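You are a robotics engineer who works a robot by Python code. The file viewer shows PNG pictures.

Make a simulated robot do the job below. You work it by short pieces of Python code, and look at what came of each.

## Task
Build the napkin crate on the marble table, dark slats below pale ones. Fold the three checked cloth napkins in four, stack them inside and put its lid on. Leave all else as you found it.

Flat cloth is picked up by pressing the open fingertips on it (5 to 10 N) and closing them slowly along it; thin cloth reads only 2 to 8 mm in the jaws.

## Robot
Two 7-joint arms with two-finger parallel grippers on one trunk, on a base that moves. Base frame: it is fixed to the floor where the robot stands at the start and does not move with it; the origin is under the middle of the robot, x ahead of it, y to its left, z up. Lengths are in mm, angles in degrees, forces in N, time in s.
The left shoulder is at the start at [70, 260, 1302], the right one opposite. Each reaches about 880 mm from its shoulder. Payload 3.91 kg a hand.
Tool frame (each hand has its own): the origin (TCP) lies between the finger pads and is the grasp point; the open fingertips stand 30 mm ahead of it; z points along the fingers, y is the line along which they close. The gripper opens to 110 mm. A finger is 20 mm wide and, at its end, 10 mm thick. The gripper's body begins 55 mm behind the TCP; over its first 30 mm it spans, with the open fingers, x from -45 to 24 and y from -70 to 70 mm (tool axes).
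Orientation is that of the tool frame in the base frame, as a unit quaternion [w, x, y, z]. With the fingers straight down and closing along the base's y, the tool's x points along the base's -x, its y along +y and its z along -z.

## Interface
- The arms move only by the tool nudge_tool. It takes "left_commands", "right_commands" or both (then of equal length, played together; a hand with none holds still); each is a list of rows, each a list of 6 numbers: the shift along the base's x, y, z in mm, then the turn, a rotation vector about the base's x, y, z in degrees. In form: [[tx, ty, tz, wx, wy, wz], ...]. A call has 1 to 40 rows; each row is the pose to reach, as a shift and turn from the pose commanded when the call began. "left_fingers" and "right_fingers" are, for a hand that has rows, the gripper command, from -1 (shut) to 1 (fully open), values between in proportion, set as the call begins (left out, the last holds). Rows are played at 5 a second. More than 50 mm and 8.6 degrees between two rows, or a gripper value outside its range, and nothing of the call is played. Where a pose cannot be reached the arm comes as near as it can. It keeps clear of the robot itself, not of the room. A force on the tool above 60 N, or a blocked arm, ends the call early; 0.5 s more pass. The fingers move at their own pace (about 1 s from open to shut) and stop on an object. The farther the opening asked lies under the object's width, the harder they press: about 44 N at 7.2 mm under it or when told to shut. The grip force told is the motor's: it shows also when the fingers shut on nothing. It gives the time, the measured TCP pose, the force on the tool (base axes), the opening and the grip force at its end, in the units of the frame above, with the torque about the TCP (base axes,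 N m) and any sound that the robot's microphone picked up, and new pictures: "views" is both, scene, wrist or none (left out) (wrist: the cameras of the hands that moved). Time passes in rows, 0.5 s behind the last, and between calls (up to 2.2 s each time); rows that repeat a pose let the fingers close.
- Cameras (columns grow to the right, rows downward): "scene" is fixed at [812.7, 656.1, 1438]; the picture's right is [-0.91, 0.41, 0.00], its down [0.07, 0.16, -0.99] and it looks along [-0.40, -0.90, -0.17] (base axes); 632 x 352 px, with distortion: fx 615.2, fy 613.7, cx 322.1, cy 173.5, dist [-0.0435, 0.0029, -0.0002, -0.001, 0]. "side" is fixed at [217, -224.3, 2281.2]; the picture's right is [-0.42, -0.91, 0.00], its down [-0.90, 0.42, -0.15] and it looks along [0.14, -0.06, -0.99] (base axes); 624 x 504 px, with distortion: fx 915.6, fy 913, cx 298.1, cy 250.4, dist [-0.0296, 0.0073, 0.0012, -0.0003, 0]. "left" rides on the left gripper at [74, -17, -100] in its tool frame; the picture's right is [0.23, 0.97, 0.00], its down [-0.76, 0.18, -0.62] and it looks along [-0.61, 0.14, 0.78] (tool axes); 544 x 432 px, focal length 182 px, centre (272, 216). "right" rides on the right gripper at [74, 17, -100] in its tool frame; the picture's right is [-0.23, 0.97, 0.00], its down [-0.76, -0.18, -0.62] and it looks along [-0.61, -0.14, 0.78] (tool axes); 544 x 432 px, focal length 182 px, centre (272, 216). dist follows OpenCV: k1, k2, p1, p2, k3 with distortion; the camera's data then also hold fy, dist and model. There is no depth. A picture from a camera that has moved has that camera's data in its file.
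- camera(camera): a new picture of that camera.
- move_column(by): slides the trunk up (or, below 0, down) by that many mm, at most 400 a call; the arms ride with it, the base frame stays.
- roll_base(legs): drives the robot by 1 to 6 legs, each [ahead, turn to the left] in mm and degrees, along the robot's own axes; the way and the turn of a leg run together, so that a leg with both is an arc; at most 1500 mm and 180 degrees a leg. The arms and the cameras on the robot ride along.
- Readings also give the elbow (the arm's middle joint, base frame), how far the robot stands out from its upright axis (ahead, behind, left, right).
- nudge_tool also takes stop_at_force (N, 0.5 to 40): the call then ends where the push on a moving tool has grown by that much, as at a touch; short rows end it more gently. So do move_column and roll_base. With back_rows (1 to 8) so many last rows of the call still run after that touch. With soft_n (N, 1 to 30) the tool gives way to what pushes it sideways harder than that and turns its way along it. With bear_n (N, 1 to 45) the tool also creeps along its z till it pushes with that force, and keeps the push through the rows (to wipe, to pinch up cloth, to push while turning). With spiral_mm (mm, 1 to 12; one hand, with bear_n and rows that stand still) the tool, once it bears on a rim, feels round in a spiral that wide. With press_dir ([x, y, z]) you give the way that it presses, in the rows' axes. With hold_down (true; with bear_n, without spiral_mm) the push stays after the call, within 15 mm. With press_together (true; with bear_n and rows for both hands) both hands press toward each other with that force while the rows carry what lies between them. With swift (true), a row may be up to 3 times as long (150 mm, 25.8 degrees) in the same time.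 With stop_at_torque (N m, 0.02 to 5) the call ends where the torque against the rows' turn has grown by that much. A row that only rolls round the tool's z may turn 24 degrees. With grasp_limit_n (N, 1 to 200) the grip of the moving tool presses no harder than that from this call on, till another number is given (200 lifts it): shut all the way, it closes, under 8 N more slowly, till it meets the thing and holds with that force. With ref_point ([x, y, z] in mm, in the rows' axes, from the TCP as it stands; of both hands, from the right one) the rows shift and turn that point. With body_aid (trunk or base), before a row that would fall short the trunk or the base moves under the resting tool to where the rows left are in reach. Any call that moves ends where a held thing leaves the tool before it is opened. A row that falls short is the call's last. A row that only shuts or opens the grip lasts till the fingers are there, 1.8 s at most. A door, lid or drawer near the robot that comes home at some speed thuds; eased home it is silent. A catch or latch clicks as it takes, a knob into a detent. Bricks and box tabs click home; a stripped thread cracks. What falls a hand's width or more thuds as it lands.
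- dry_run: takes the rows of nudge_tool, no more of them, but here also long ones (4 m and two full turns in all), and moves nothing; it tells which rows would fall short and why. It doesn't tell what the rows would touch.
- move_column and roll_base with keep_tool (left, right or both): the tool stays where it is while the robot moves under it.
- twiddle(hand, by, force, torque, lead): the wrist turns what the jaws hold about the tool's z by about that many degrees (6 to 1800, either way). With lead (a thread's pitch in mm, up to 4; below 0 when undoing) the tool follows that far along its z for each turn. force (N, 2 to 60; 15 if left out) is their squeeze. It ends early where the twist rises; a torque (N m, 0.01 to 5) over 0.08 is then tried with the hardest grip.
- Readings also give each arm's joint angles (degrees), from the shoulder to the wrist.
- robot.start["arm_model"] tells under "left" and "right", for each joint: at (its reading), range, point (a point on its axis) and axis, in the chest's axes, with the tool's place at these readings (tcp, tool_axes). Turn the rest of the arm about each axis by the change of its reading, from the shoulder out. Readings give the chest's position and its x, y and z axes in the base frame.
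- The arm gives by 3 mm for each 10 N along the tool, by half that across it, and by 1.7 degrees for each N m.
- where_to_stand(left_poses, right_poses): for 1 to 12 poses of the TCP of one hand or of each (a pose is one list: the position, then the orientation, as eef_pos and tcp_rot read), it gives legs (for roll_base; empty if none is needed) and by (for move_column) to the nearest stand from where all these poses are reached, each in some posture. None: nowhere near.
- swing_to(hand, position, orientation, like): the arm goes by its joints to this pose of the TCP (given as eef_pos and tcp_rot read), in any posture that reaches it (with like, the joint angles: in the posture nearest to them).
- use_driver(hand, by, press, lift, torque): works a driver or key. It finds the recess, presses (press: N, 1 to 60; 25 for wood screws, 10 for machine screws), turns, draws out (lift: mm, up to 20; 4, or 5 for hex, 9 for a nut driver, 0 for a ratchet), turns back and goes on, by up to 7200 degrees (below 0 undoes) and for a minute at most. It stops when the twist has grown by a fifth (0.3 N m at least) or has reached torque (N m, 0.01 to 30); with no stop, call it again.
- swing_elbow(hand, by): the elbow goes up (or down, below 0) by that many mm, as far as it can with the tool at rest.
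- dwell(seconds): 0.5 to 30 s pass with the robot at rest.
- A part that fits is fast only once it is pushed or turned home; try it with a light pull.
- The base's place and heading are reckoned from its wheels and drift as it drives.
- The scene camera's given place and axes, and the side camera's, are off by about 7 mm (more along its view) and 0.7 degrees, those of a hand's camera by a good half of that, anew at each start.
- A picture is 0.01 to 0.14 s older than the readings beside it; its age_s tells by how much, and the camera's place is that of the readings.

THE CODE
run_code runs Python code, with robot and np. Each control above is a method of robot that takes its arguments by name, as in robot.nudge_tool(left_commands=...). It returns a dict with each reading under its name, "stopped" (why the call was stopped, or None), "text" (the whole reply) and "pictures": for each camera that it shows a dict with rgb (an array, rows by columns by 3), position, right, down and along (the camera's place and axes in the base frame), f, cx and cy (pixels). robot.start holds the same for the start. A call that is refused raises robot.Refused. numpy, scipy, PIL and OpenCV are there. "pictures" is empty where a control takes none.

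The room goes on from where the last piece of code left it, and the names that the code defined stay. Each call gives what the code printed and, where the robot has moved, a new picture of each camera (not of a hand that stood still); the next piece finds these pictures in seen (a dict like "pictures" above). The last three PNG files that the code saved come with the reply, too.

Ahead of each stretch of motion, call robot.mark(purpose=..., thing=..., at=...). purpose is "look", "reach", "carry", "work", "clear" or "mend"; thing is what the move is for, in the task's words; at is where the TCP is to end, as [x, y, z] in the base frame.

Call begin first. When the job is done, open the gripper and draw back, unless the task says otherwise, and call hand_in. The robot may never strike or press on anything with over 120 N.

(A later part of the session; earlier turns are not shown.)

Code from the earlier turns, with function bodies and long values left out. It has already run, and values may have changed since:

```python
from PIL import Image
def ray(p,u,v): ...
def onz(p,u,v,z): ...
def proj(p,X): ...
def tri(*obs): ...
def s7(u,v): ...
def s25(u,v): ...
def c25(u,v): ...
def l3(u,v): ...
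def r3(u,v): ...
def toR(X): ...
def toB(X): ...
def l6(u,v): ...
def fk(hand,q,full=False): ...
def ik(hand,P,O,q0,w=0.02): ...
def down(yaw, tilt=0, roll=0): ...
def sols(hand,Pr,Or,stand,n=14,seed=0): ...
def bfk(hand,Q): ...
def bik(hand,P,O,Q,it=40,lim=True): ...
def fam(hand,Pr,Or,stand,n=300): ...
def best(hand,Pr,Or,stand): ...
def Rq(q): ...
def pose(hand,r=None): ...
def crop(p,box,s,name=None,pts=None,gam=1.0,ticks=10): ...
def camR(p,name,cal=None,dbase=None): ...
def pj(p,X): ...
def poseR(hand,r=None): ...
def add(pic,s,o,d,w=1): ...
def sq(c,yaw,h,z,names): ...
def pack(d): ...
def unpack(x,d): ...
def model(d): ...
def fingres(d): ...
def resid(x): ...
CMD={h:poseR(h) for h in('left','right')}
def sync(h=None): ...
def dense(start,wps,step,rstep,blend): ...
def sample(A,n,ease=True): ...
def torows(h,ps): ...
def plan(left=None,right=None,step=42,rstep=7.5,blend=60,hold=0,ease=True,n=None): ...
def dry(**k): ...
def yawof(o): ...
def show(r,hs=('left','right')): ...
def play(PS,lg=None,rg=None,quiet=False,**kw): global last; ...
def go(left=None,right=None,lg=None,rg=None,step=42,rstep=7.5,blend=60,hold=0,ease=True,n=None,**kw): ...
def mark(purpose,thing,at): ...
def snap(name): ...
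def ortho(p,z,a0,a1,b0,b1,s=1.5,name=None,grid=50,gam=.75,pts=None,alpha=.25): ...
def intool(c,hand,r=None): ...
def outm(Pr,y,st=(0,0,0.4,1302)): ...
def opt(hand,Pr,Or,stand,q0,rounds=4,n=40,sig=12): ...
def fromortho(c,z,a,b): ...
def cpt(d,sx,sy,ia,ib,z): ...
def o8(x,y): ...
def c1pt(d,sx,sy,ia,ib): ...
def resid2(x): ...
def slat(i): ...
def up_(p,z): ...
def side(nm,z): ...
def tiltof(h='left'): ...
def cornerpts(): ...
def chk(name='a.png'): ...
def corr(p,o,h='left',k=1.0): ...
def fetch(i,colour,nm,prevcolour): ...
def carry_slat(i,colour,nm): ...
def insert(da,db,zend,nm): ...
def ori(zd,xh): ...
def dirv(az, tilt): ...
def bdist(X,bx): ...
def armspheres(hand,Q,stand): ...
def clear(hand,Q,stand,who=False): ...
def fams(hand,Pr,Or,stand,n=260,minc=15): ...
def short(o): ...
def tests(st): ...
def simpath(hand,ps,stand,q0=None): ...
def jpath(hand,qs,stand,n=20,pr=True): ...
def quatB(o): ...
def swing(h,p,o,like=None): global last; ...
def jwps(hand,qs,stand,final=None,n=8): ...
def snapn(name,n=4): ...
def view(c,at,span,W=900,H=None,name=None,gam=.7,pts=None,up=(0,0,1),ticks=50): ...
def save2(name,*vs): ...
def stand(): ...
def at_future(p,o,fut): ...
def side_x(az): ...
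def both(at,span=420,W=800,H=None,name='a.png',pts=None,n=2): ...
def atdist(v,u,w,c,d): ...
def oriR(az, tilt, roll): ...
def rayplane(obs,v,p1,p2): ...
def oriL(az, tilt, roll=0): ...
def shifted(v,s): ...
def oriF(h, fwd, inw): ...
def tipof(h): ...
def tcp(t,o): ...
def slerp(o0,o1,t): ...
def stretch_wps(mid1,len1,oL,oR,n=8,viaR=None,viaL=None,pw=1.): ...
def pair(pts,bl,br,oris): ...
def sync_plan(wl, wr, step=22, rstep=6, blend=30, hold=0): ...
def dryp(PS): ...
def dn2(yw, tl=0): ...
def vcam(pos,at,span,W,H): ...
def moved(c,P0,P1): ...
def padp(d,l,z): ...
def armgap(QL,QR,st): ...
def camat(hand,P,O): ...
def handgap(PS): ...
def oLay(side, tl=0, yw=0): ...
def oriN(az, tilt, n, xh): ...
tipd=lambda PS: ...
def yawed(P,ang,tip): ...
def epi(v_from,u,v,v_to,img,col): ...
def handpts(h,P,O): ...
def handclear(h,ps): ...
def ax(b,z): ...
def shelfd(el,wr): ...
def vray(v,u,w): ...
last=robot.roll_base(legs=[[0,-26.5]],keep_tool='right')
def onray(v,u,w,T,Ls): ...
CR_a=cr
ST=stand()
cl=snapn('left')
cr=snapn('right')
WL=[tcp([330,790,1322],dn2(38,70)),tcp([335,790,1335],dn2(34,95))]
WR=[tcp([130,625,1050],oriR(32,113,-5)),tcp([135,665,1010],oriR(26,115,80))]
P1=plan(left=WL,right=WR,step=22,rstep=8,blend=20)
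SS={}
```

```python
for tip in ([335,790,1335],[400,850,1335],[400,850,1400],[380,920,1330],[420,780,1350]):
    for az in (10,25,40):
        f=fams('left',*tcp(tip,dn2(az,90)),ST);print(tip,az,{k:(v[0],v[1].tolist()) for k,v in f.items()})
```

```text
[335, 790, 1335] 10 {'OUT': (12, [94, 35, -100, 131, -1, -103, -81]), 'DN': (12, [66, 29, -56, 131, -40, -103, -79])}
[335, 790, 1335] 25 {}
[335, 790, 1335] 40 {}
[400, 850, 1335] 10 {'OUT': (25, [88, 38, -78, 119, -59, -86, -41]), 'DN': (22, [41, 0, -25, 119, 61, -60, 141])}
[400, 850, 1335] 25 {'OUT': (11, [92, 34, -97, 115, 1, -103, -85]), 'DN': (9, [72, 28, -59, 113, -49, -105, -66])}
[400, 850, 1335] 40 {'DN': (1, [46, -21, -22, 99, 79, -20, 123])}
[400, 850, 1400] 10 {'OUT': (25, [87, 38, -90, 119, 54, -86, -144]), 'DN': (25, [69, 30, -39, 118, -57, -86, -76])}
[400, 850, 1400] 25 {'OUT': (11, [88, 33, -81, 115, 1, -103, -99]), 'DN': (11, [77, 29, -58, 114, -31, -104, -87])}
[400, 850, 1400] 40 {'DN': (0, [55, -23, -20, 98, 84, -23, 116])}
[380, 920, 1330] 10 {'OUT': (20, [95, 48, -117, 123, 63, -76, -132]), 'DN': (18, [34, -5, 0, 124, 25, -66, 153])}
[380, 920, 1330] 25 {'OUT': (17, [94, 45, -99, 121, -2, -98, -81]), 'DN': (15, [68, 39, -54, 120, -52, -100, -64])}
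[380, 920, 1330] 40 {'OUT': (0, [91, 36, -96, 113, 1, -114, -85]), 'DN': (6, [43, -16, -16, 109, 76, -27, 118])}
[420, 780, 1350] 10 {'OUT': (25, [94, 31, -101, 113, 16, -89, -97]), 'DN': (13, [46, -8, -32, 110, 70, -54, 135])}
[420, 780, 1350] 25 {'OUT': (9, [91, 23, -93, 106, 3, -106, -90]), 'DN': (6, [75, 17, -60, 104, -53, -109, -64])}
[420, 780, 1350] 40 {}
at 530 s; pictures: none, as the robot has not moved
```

```python
WL=[tcp([315,760,1285],dn2(-15,28)),tcp([305,720,1240],dn2(-75,14)),tcp([300,690,1205],dn2(-130,6))]
WR=[tcp([150,545,1050],oriR(46,110,-25)),tcp([170,510,1000],oriR(56,108,30)),tcp([190,490,965],oriR(64,106,76))]
P1=sync_plan(WL,WR,step=22,rstep=7.5,blend=20)
SS={}
for h in P1:
    S=simpath(h,P1[h],ST);SS[h]=S;print(S[::5].round());print(S[-1].round(),clear(h,S[:,:7],ST,who=True))
print(armgap(SS['left'],SS['right'],ST).min(),min(handgap(P1)))
print(dryp(P1))
```

```text
[[ 139.   -1. -130.  102.  -73.    7.   35.    0.]
 [ 139.   12. -127.  109.  -59.    3.    6.    0.]
 [ 136.   21. -127.  106.  -47.   14.  -29.    0.]
 [ 133.   17. -131.   97.  -40.   30.  -66.    0.]
 [ 131.    8. -138.   88.  -35.   44.  -99.    0.]
 [ 131.   -2. -146.   83.  -28.   50. -127.    0.]]
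[ 131.   -3. -147.   83.  -27.   51. -129.    0.] {}
[[  25.   27. -104.  117.   70.    6. -164.    0.]
 [  26.   33. -103.  115.   65.    9. -121.    0.]
 [  26.   38. -101.  109.   60.   15.  -78.    0.]
 [  27.   41.  -98.  102.   54.   22.  -36.    0.]
 [  26.   42.  -94.   94.   49.   30.    2.    0.]
 [  25.   41.  -88.   86.   42.   39.   35.    0.]]
[ 25.  41. -88.  86.  42.  40.  37.   0.] {}
372.0 291
27 rows: every row is in reach
True
at 530 s; pictures: scene, side
```

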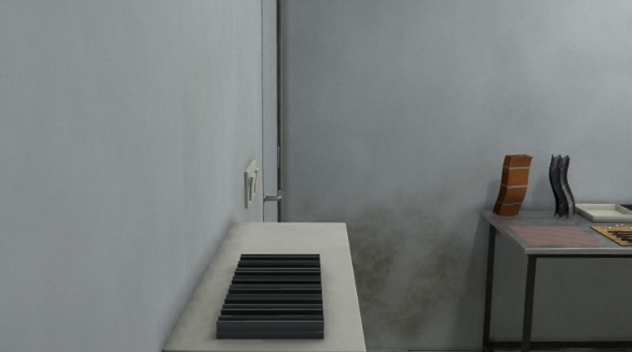

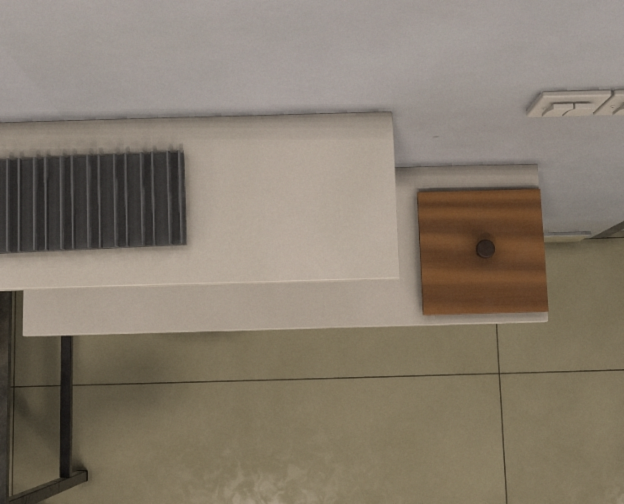

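```python
mark('reach','side corner of the blue napkin',[240,610,975])
play(P1)
robot.dwell(seconds=1.5)
cl=snapn('left');cr=snapn('right')
LB=view(cl,[290,680,1000],260,900,900,'o1.png',gam=.55,up=(1,0,0))
RB=view(cr,[290,680,1040],380,1000,1100,'o2.png',gam=.6)
```

```text
> left joints allow a turn about the tool's z of: [40.0, -330.0]
  > right joints allow a turn about the tool's z of: [190.0, -230.0]
left t=535.4 p=[ 302.3  692.2 1235.2] yaw=49.9 zax=[-0.07 -0.08 -0.99] F=[ 0.1  0.5 -0.3] M=[-0.08 -0.    0.02] gap=1.8 gf=26.6
    q=[ 126    1 -133   80  -49   47 -141] el=[ 105.  852. 1563.] err=[ 0.3 -0.2  0.4]
right t=535.4 p=[177.1 463.1 956.7] yaw=60.3 zax=[0.42 0.86 0.28] F=[1.  1.9 3.5] M=[-0.31  0.16  0.02] gap=47.6 gf=0.0
    q=[ 24  41 -86  86  40  40  37] el=[ -49.  112. 1082.] err=[-0.2 -1.  -0. ]
at 538 s; pictures: scene, right, left, side, o1.png, o2.png
```

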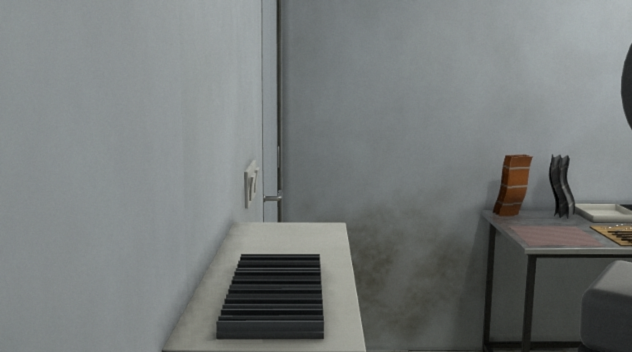

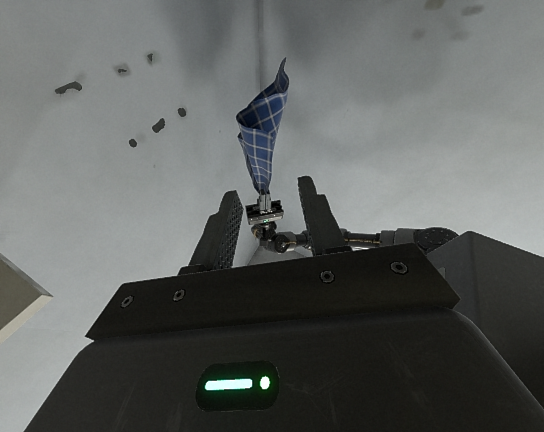

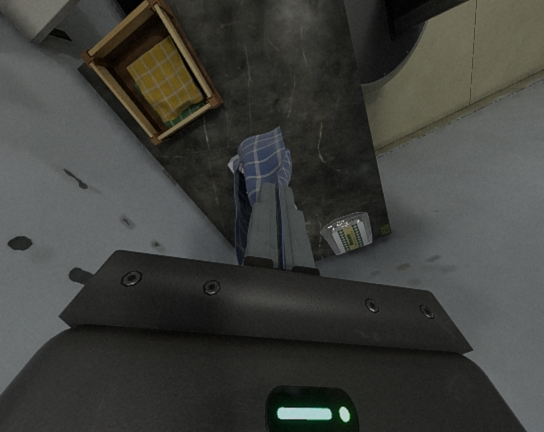

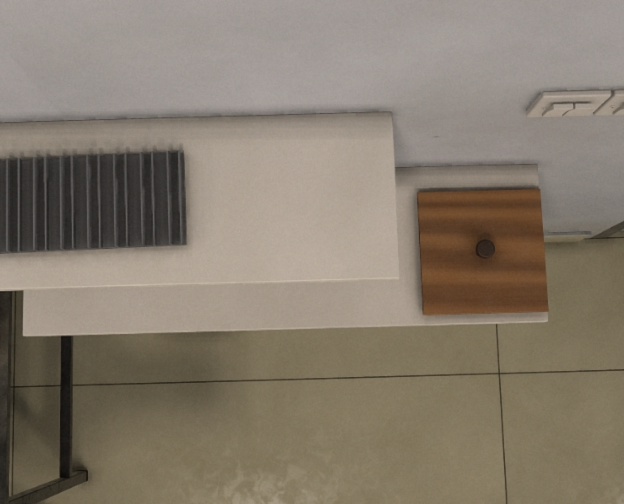

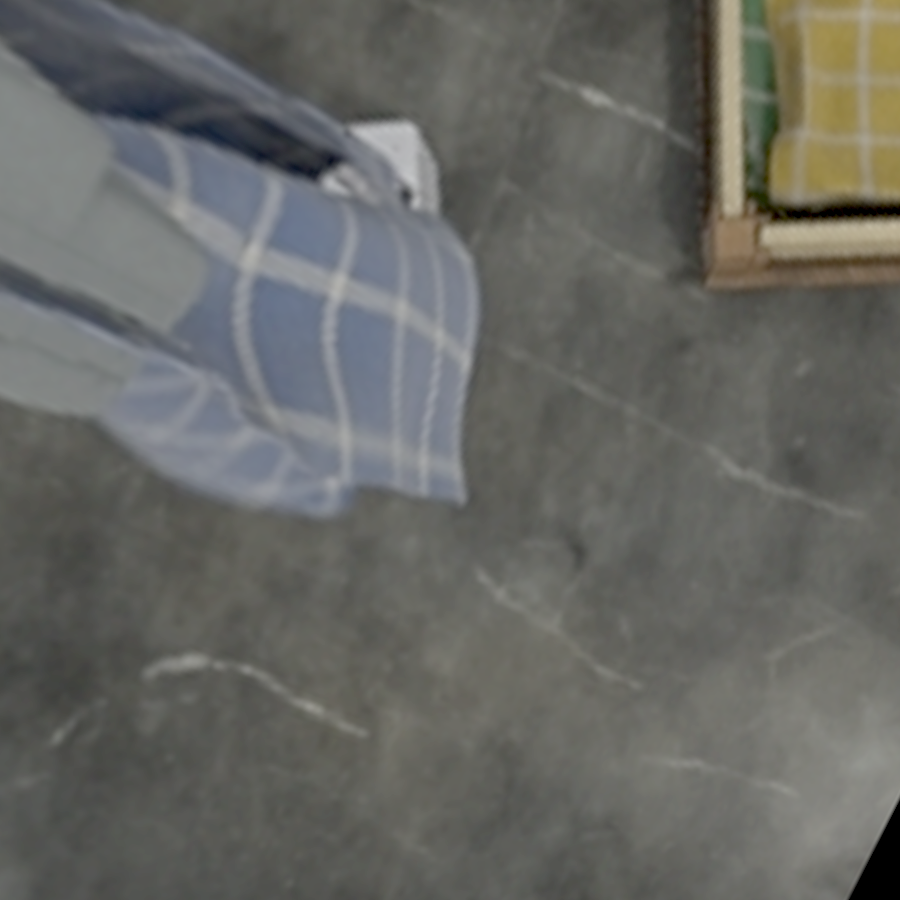

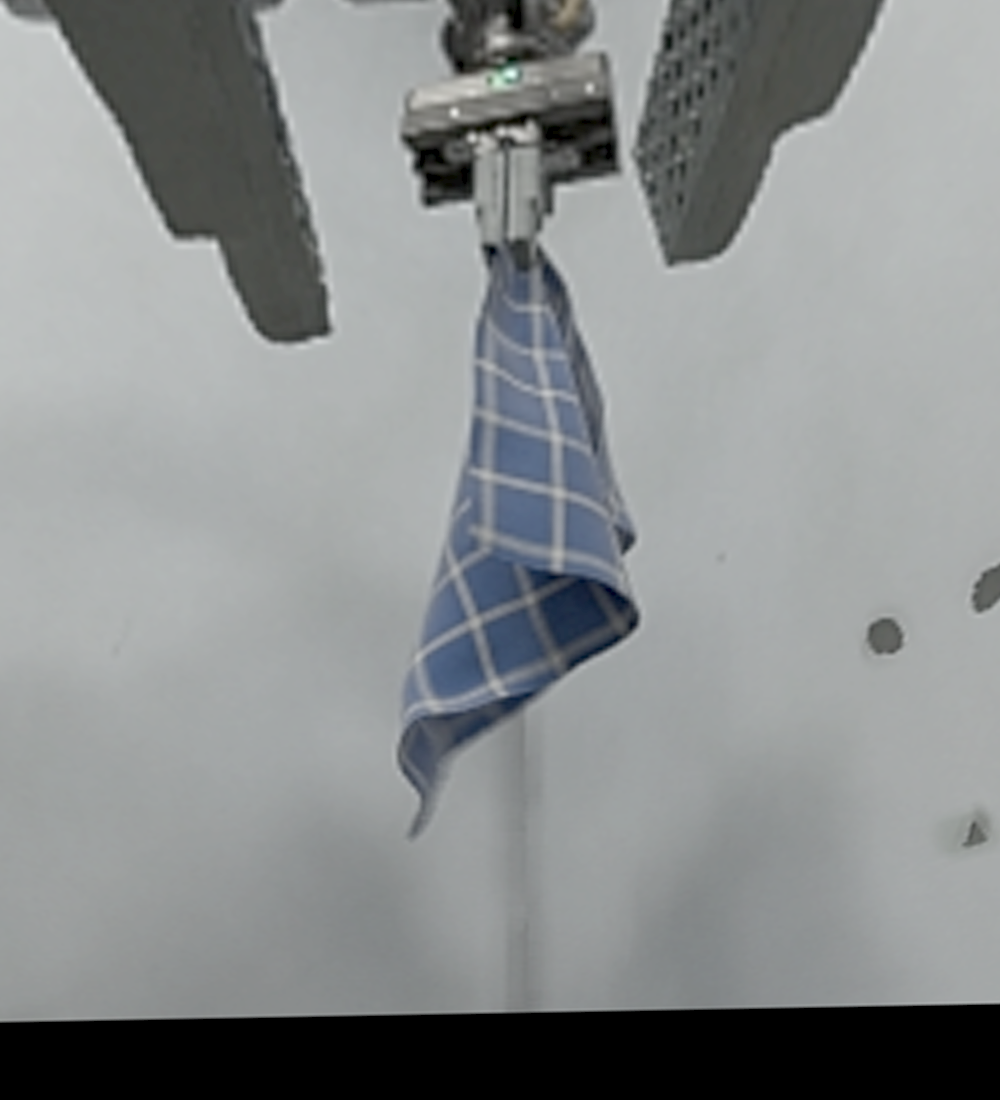

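```python
cl=snapn('left');cr=snapn('right')
LB=view(cl,[280,660,990],140,900,900,'o1.png',gam=.55,up=(1,0,0))
RB=view(cr,[280,660,1000],170,1000,1000,'o2.png',gam=.6)
print(cl['position'],cr['position'])
```

```text
[ 276.24  631.07 1336.27] [142.93 397.03 854.26]
at 539 s; pictures: o1.png, o2.png
```

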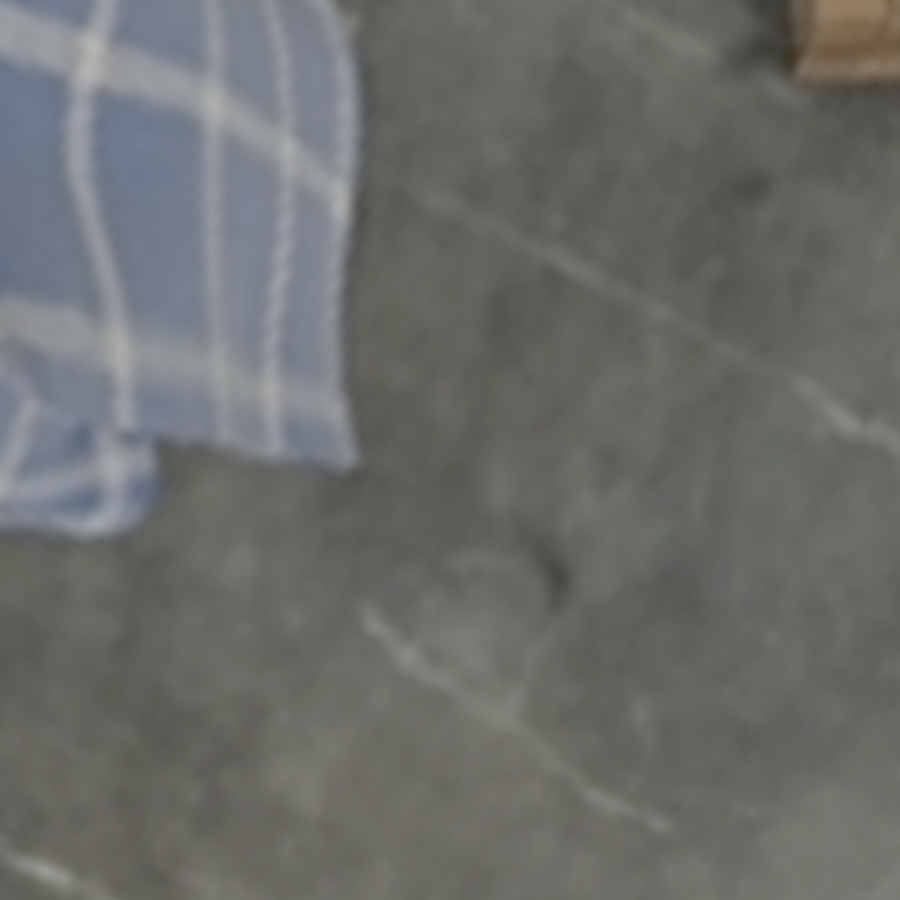

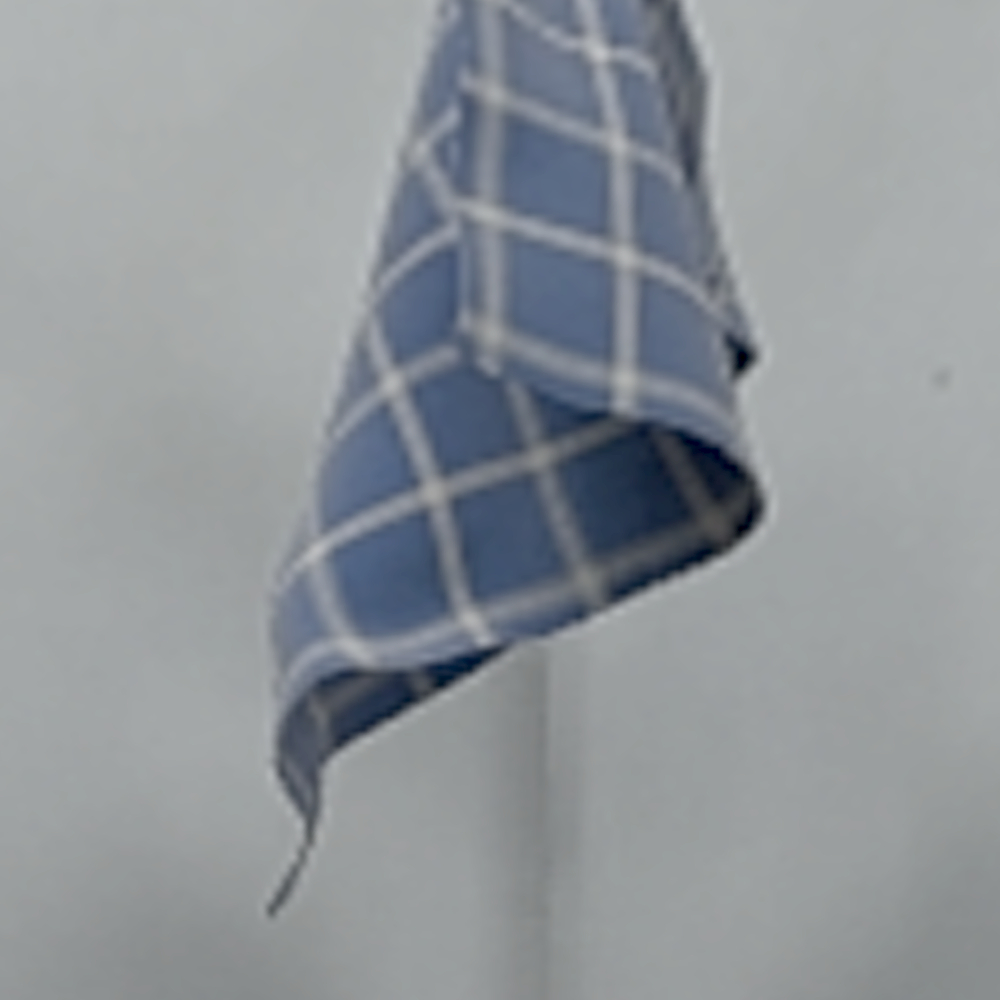

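```python
P={}
for k,(a,b) in {'c2':((357,467),(458,352)),'x00':((335,412),(487,337)),'x10':((340,200),(625,390)),'x01':((270,395),(488,213)),'x11':((287,152),(626,257)),'x02':((218,372),(488,92)),'x12':((213,100),(617,148)),'x13':((88,62),(597,50))}.items():
    X,e=tri((LB,*a),(RB,*b));P[k]=X;print(k,np.round(X),np.round(e,1),np.linalg.norm(X-tipof('left')).round())
# the fold behind: limb seen by the left camera
for k,(a,b) in {'lobe':((150,500),(300,690)),'lobe2':((105,470),(345,640))}.items():
    X,e=tri((LB,*a),(RB,*b));print(k,np.round(X),np.round(e,1))
```

```text
c2 [ 277.  669. 1033.] [0.4 0.4] 175.0
x00 [ 284.  672. 1040.] [0.6 0.6] 167.0
x10 [ 313.  671. 1036.] [0.4 0.4] 171.0
x01 [ 286.  675. 1070.] [0.2 0.2] 137.0
x11 [ 315.  674. 1068.] [0.1 0.1] 139.0
x02 [ 286.  676. 1100.] [0.7 0.7] 107.0
x12 [ 317.  677. 1097.] [0.4 0.4] 110.0
x13 [ 316.  683. 1126.] [0. 0.] 80.0
lobe [269. 711. 980.] [3.4 3.4]
lobe2 [276. 714. 993.] [0.9 0.9]
at 539 s; pictures: none, as the robot has not moved
```

```python
cl=snapn('left',8);cr=snapn('right',8)
view(cl,[300,685,1170],130,900,900,'o1.png',gam=.55,up=(1,0,0))
view(cr,[300,685,1160],150,900,1000,'o2.png',gam=.6)
view(CR_a,[295,700,1290],150,1000,900,'o3.png',gam=.6)
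```

```text
at 539 s; pictures: o1.png, o2.png, o3.png
```

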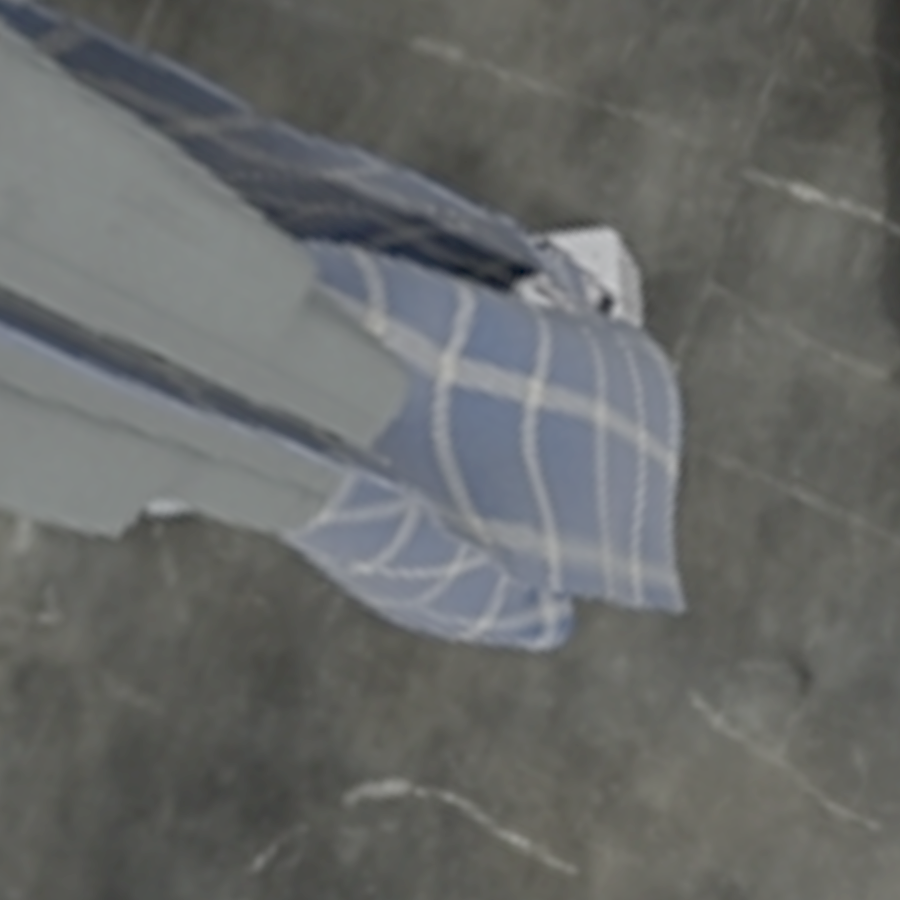

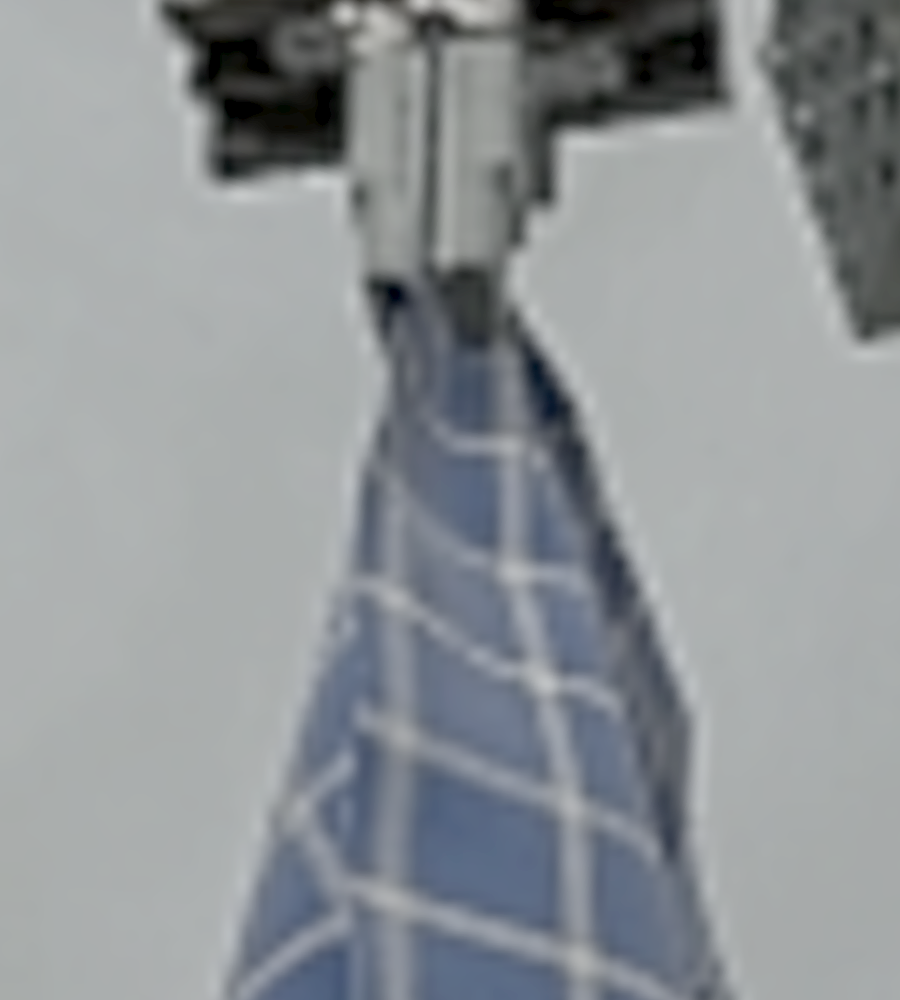

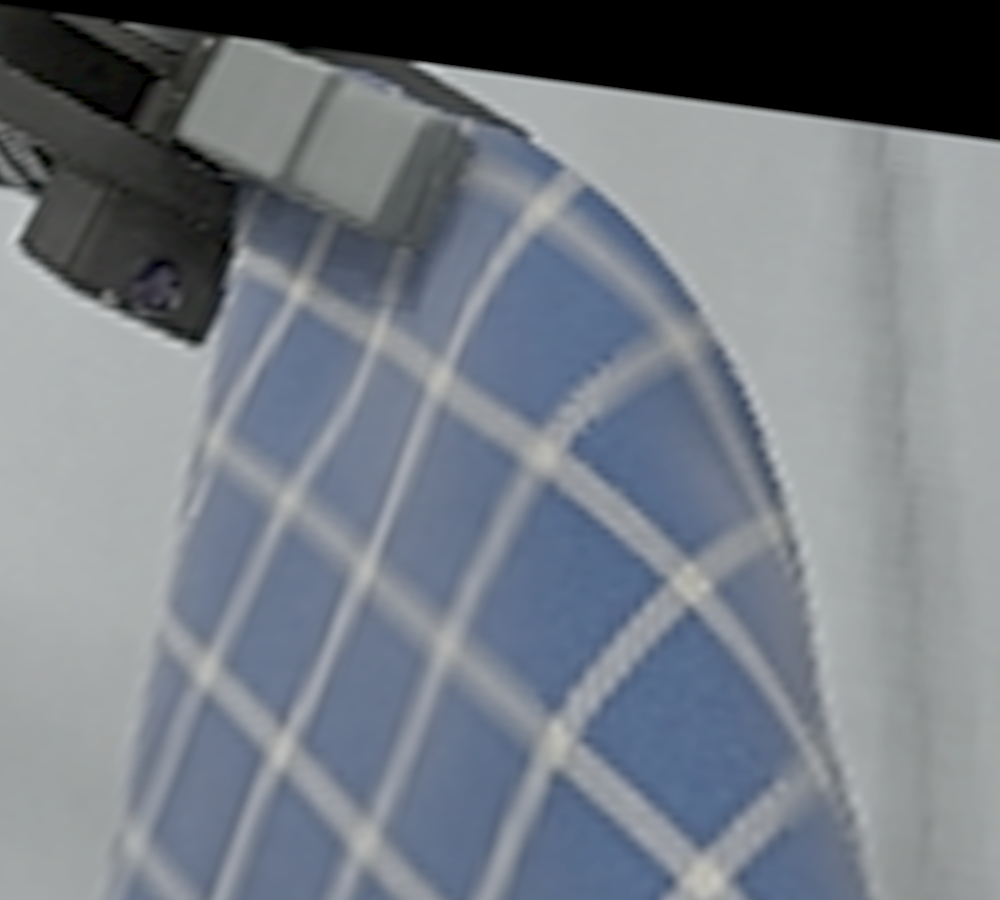

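```python
oR_=oriR(42,102,90)
WL=[tcp([300,690,1205],dn2(-90,6))]
WR=[tcp([225,575,1015],oriR(48,103,86)),tcp([272,637,1036],oR_)]
P1=plan(left=WL,right=WR,step=24,rstep=5,blend=30)
SS={}
for h in P1:
    S=simpath(h,P1[h],ST);SS[h]=S;print(S[-1].round(),clear(h,S[:,:7],ST,who=True))
print(armgap(SS['left'],SS['right'],ST).min(),min(handgap(P1)))
assert dryp(P1)
mark('reach','side corner of the blue napkin',tcp([313,673,1047],oR_)[0])
play(P1,rg=38)
robot.dwell(seconds=1)
cl=snapn('left');cr=snapn('right')
LB=view(cl,[305,670,1045],110,900,900,'o1.png',gam=.55,up=(1,0,0))
RB=view(cr,[305,670,1055],110,1000,1000,'o2.png',gam=.6)
```

```text
[ 123.    6. -123.   83.  -58.   37. -103.    0.] {}
[ 27.  22. -80.  96.  41.   0.  30.   0.] {}
260.0 150
10 rows: every row is in reach
  > left joints allow a turn about the tool's z of: [80.0, -280.0]
  > right joints allow a turn about the tool's z of: [170.0, -220.0]
left t=541.8 p=[ 300.5  694.  1234.8] yaw=90.0 zax=[-0.   -0.11 -0.99] F=[ 0.2  0.4 -0.8] M=[-0.08 -0.   -0.04] gap=1.8 gf=27.0
    q=[ 122    6 -123   83  -58   37 -104] el=[ 111.  885. 1549.] err=[ 0.5  0.9 -0. ]
right t=541.8 p=[ 250.   616.5 1029.9] yaw=41.9 zax=[0.73 0.65 0.21] F=[0.5 1.4 3.3] M=[-0.22  0.31 -0.1 ] gap=37.4 gf=0.1
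    q=[ 28  22 -82  96  42   0  31] el=[  -9.  227. 1041.] err=[-0.2 -0.9  0.1]
at 543 s; pictures: scene, right, left, side, o1.png, o2.png
```

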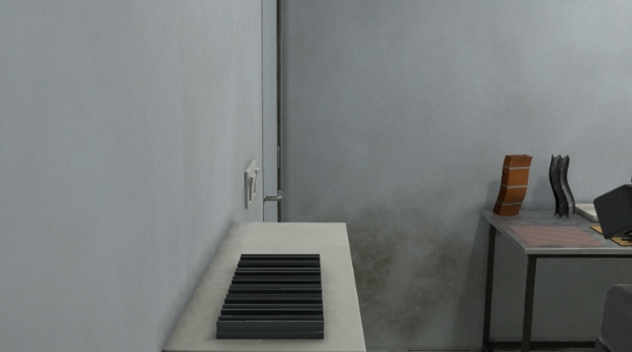

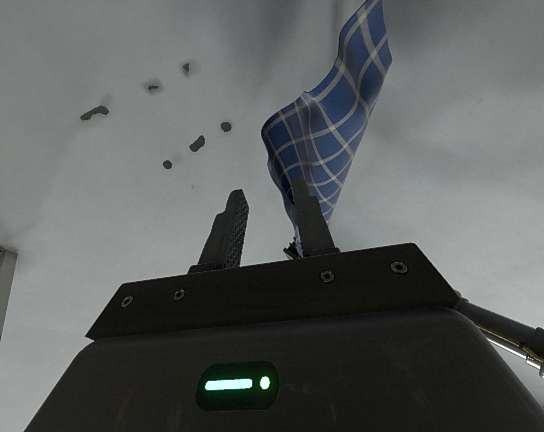

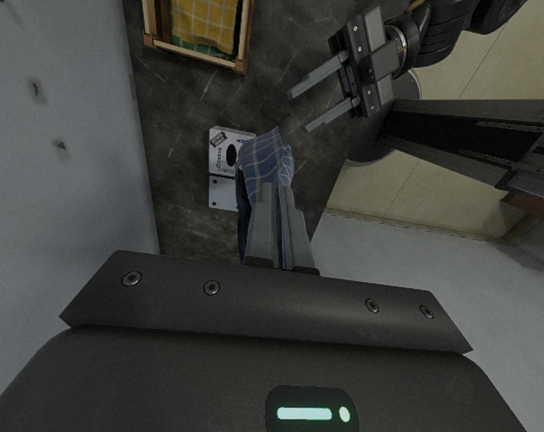

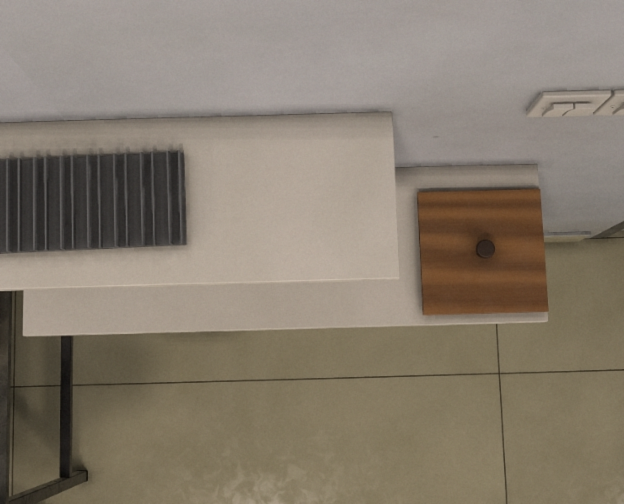

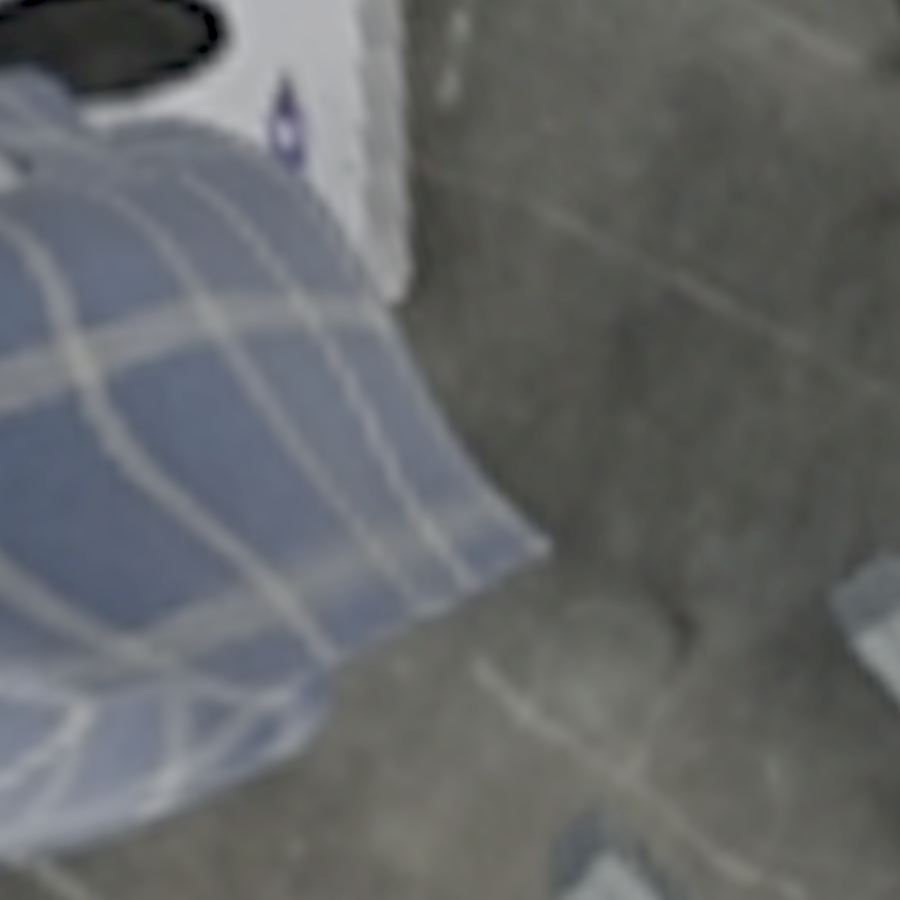

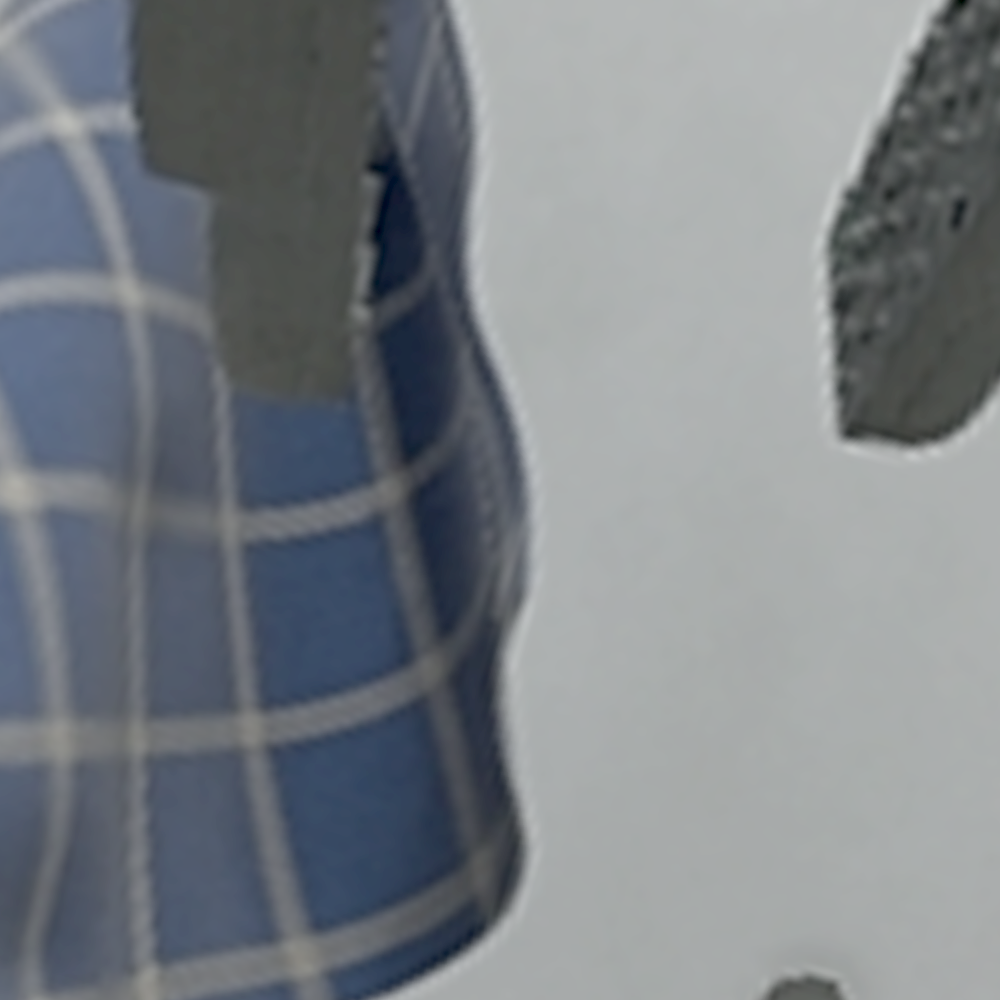

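```python
def atz(v,u,w,z): d=vray(v,u,w);return v['position']+d*(z-v['position'][2])/d[2]
c2=atz(LB,550,545,1033);x10=atz(LB,375,315,1036);x00=atz(LB,485,505,1040);print(c2,x00,x10,np.degrees(np.arctan2(*(x10-c2)[[1,0]])))
print(pj(RB,np.array([c2,x10])))
e=(x10-c2);e[2]=0;e/=np.linalg.norm(e)
tg=c2+e*24+np.array([0,0,13.]);print(tg)
go(right=[tcp(tg,oR_)],step=14)
cl=snapn('left');cr=snapn('right')
LB=view(cl,[305,670,1045],110,900,900,'o1.png',gam=.55,up=(1,0,0))
RB=view(cr,[305,670,1050],110,1000,1000,'o2.png',gam=.6,pts=[c2])
```

```text
[ 292.42  658.82 1033.  ] [ 297.94  666.29 1040.  ] [ 321.54  680.76 1036.  ] 36.996189183929175
[[518.51 578.95]
 [507.89 740.52]]
[ 311.59  673.26 1046.  ]
  > right joints allow a turn about the tool's z of: [170.0, -230.0]
right t=545.9 p=[ 289.4  653.3 1040.1] yaw=41.9 zax=[0.73 0.65 0.21] F=[0.5 1.3 2.9] M=[-0.2   0.27 -0.09] gap=37.4 gf=0.1
    q=[ 32  16 -79  88  38  -1  34] el=[  16.  267. 1046.] err=[-0.4 -0.3  0.3]
at 547 s; pictures: scene, right, side, o1.png, o2.png
```

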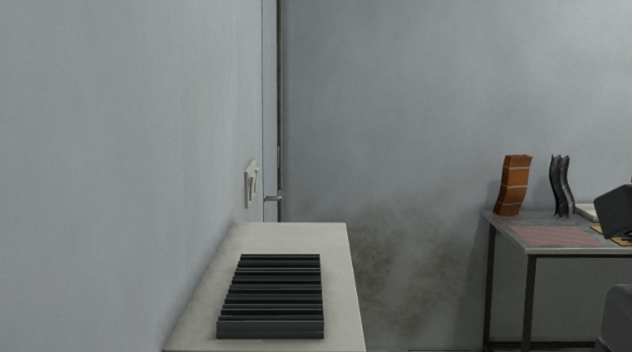

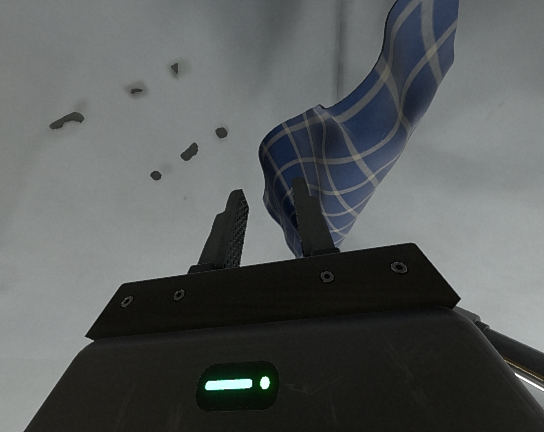

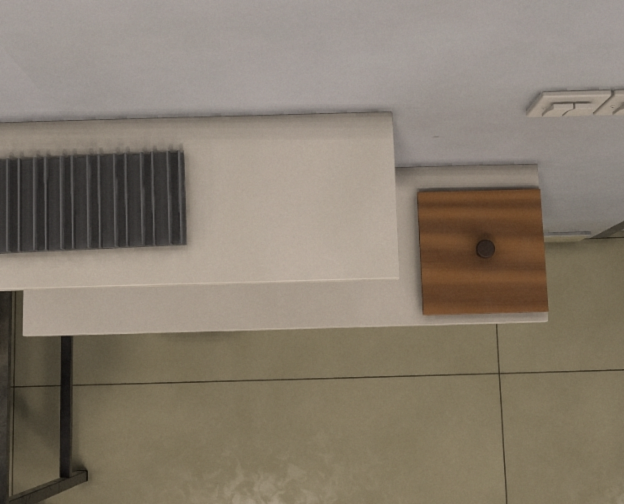

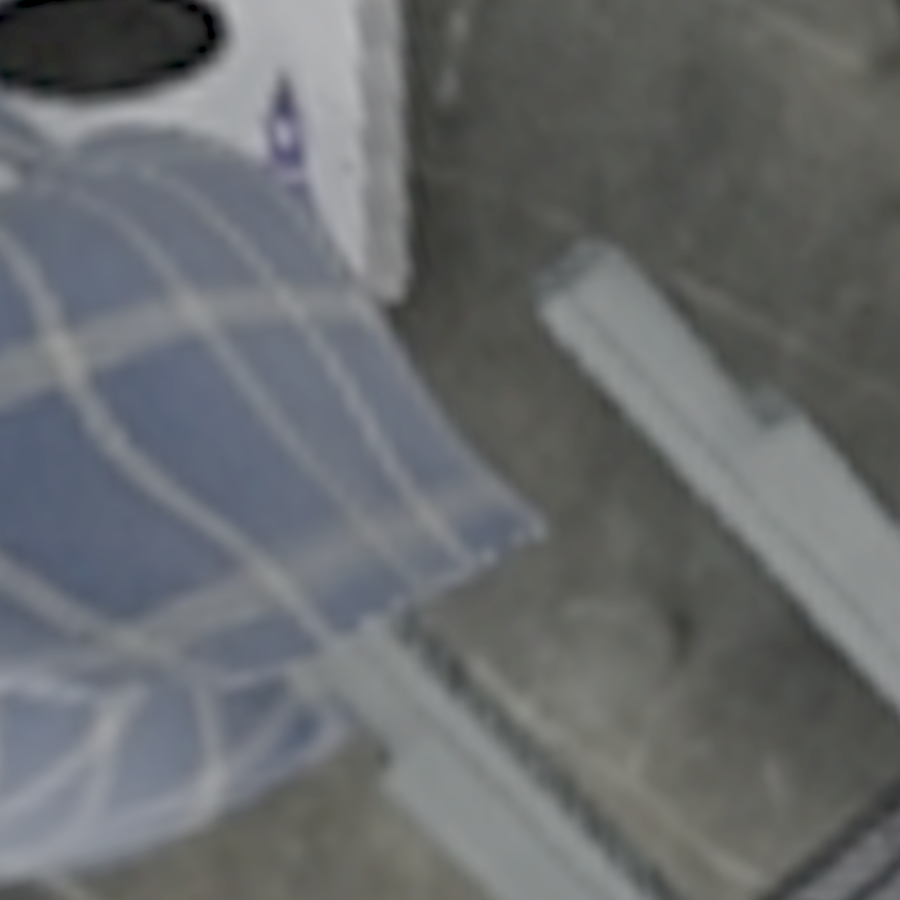

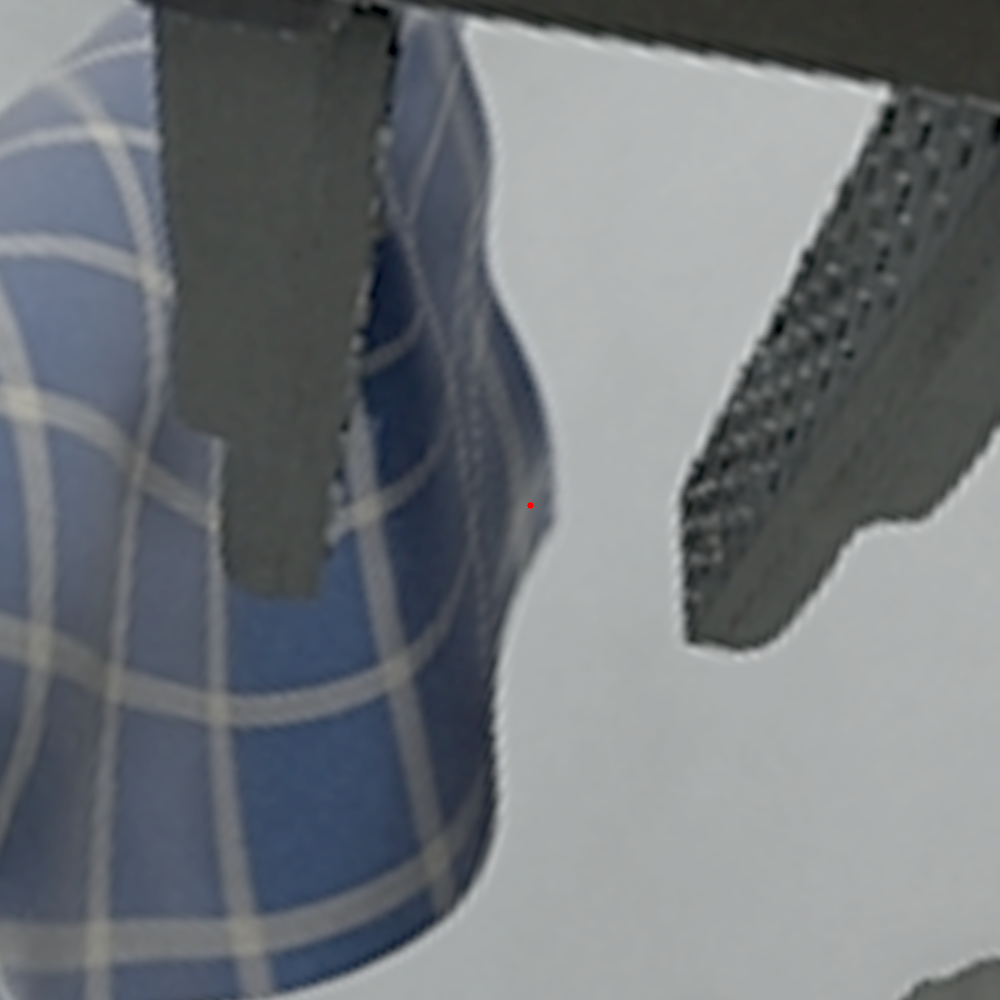

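```python
mark('work','clamp the side corner of the blue napkin',tcp(tg+oR_[:,2]*2,oR_)[0])
play({'right':[tcp(tg+oR_[:,2]*2,oR_)]*6},rg=0,grasp_limit_n=25)
if last['right_finger_gap']>5: play({'right':[CMD['right']]},rg=0,grasp_limit_n=25)
cl=snapn('left');LB=view(cl,[305,670,1045],110,900,900,'o1.png',gam=.55,up=(1,0,0))
def oSL(phi,psi=0):
    f,p=np.radians([phi,psi]);s=np.array([np.sin(f),0,-np.cos(f)]);n=np.array([np.cos(f),0,np.sin(f)])
    return ori(np.array([0,-1.,0])*np.cos(p)+n*np.sin(p),-s)
def pair(a,z,phi,psi=0,phr=None,inw=8,bR=351,sep=163):
    # a,z: place of the left pad's axis (10 mm inside the hem); right tips 22 mm inside the hem
    phr=phi if phr is None else phr;f=np.radians(phr);s=np.array([np.sin(f),0,-np.cos(f)])
    return tcp([a,bR+sep,z],oSL(phi,psi)),tcp(np.array([a,bR,z])+12*s,oriF('right',phr,inw))
ST=stand()
for dz in (0,-50):
    st=(ST[0],ST[1],ST[2],ST[3]+dz);print('trunk',dz)
    for nm,pp in (('hang',pair(315,1050,0,10)),('mid',pair(230,940,35,0)),('end',pair(95,850,55,0,45)),('apex',pair(150,880,0,15)),('fin',pair(265,778,-85,42,-30))):
        print(nm,short(fams('left',*pp[0],st)),'|',short(fams('right',*pp[1],st)),handclear('left',[pp[0]]),handclear('right',[pp[1]]))
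```

```text
> right joints allow a turn about the tool's z of: [170.0, -230.0]
right t=548.2 p=[ 291.3  654.6 1040.2] yaw=42.0 zax=[0.73 0.65 0.21] F=[0.1 1.2 3.3] M=[-0.23  0.32 -0.12] gap=1.8 gf=16.9
    q=[ 32  16 -79  87  38  -1  34] el=[  17.  268. 1046.] err=[ 0.1 -0.3  0. ]
trunk 0
hang OUT40(q7 -119) DN27(q7 -145) | OUT5(q7 114) IN25(q7 61) {} {'upper': 43}
mid OUT27(q7 -144) DN23(q7 148) | OUT3(q7 82) DN23(q7 30) IN22(q7 34) {} {}
end OUT37(q7 134) DN34(q7 122) | OUT5(q7 -60) DN21(q7 -59) IN22(q7 -51) {'table': 4} {}
apex OUT39(q7 -132) DN8(q7 164) | OUT0(q7 98) IN31(q7 65) {} {}
fin OUT23(q7 -53) DN17(q7 -95) IN4(q7 54) | DN18(q7 -97) {'table': 16, 'crate': 38} {'lower': 14, 'table': 48, 'crate': 8}
trunk -50
hang OUT43(q7 -120) DN35(q7 -137) | OUT6(q7 111) IN22(q7 63) {} {'upper': 43}
mid OUT27(q7 -144) DN18(q7 154) | OUT2(q7 75) DN16(q7 -123) IN16(q7 57) {} {}
end OUT32(q7 140) DN37(q7 132) | OUT7(q7 -65) DN12(q7 -65) IN12(q7 -65) {'table': 4} {}
apex OUT38(q7 -133) DN10(q7 -161) | OUT0(q7 92) IN26(q7 72) {} {}
fin OUT29(q7 -52) DN25(q7 -81) | DN14(q7 -41) {'table': 16, 'crate': 38} {'lower': 14, 'table': 48, 'crate': 8}
at 548 s; pictures: scene, right, side, o1.png
```

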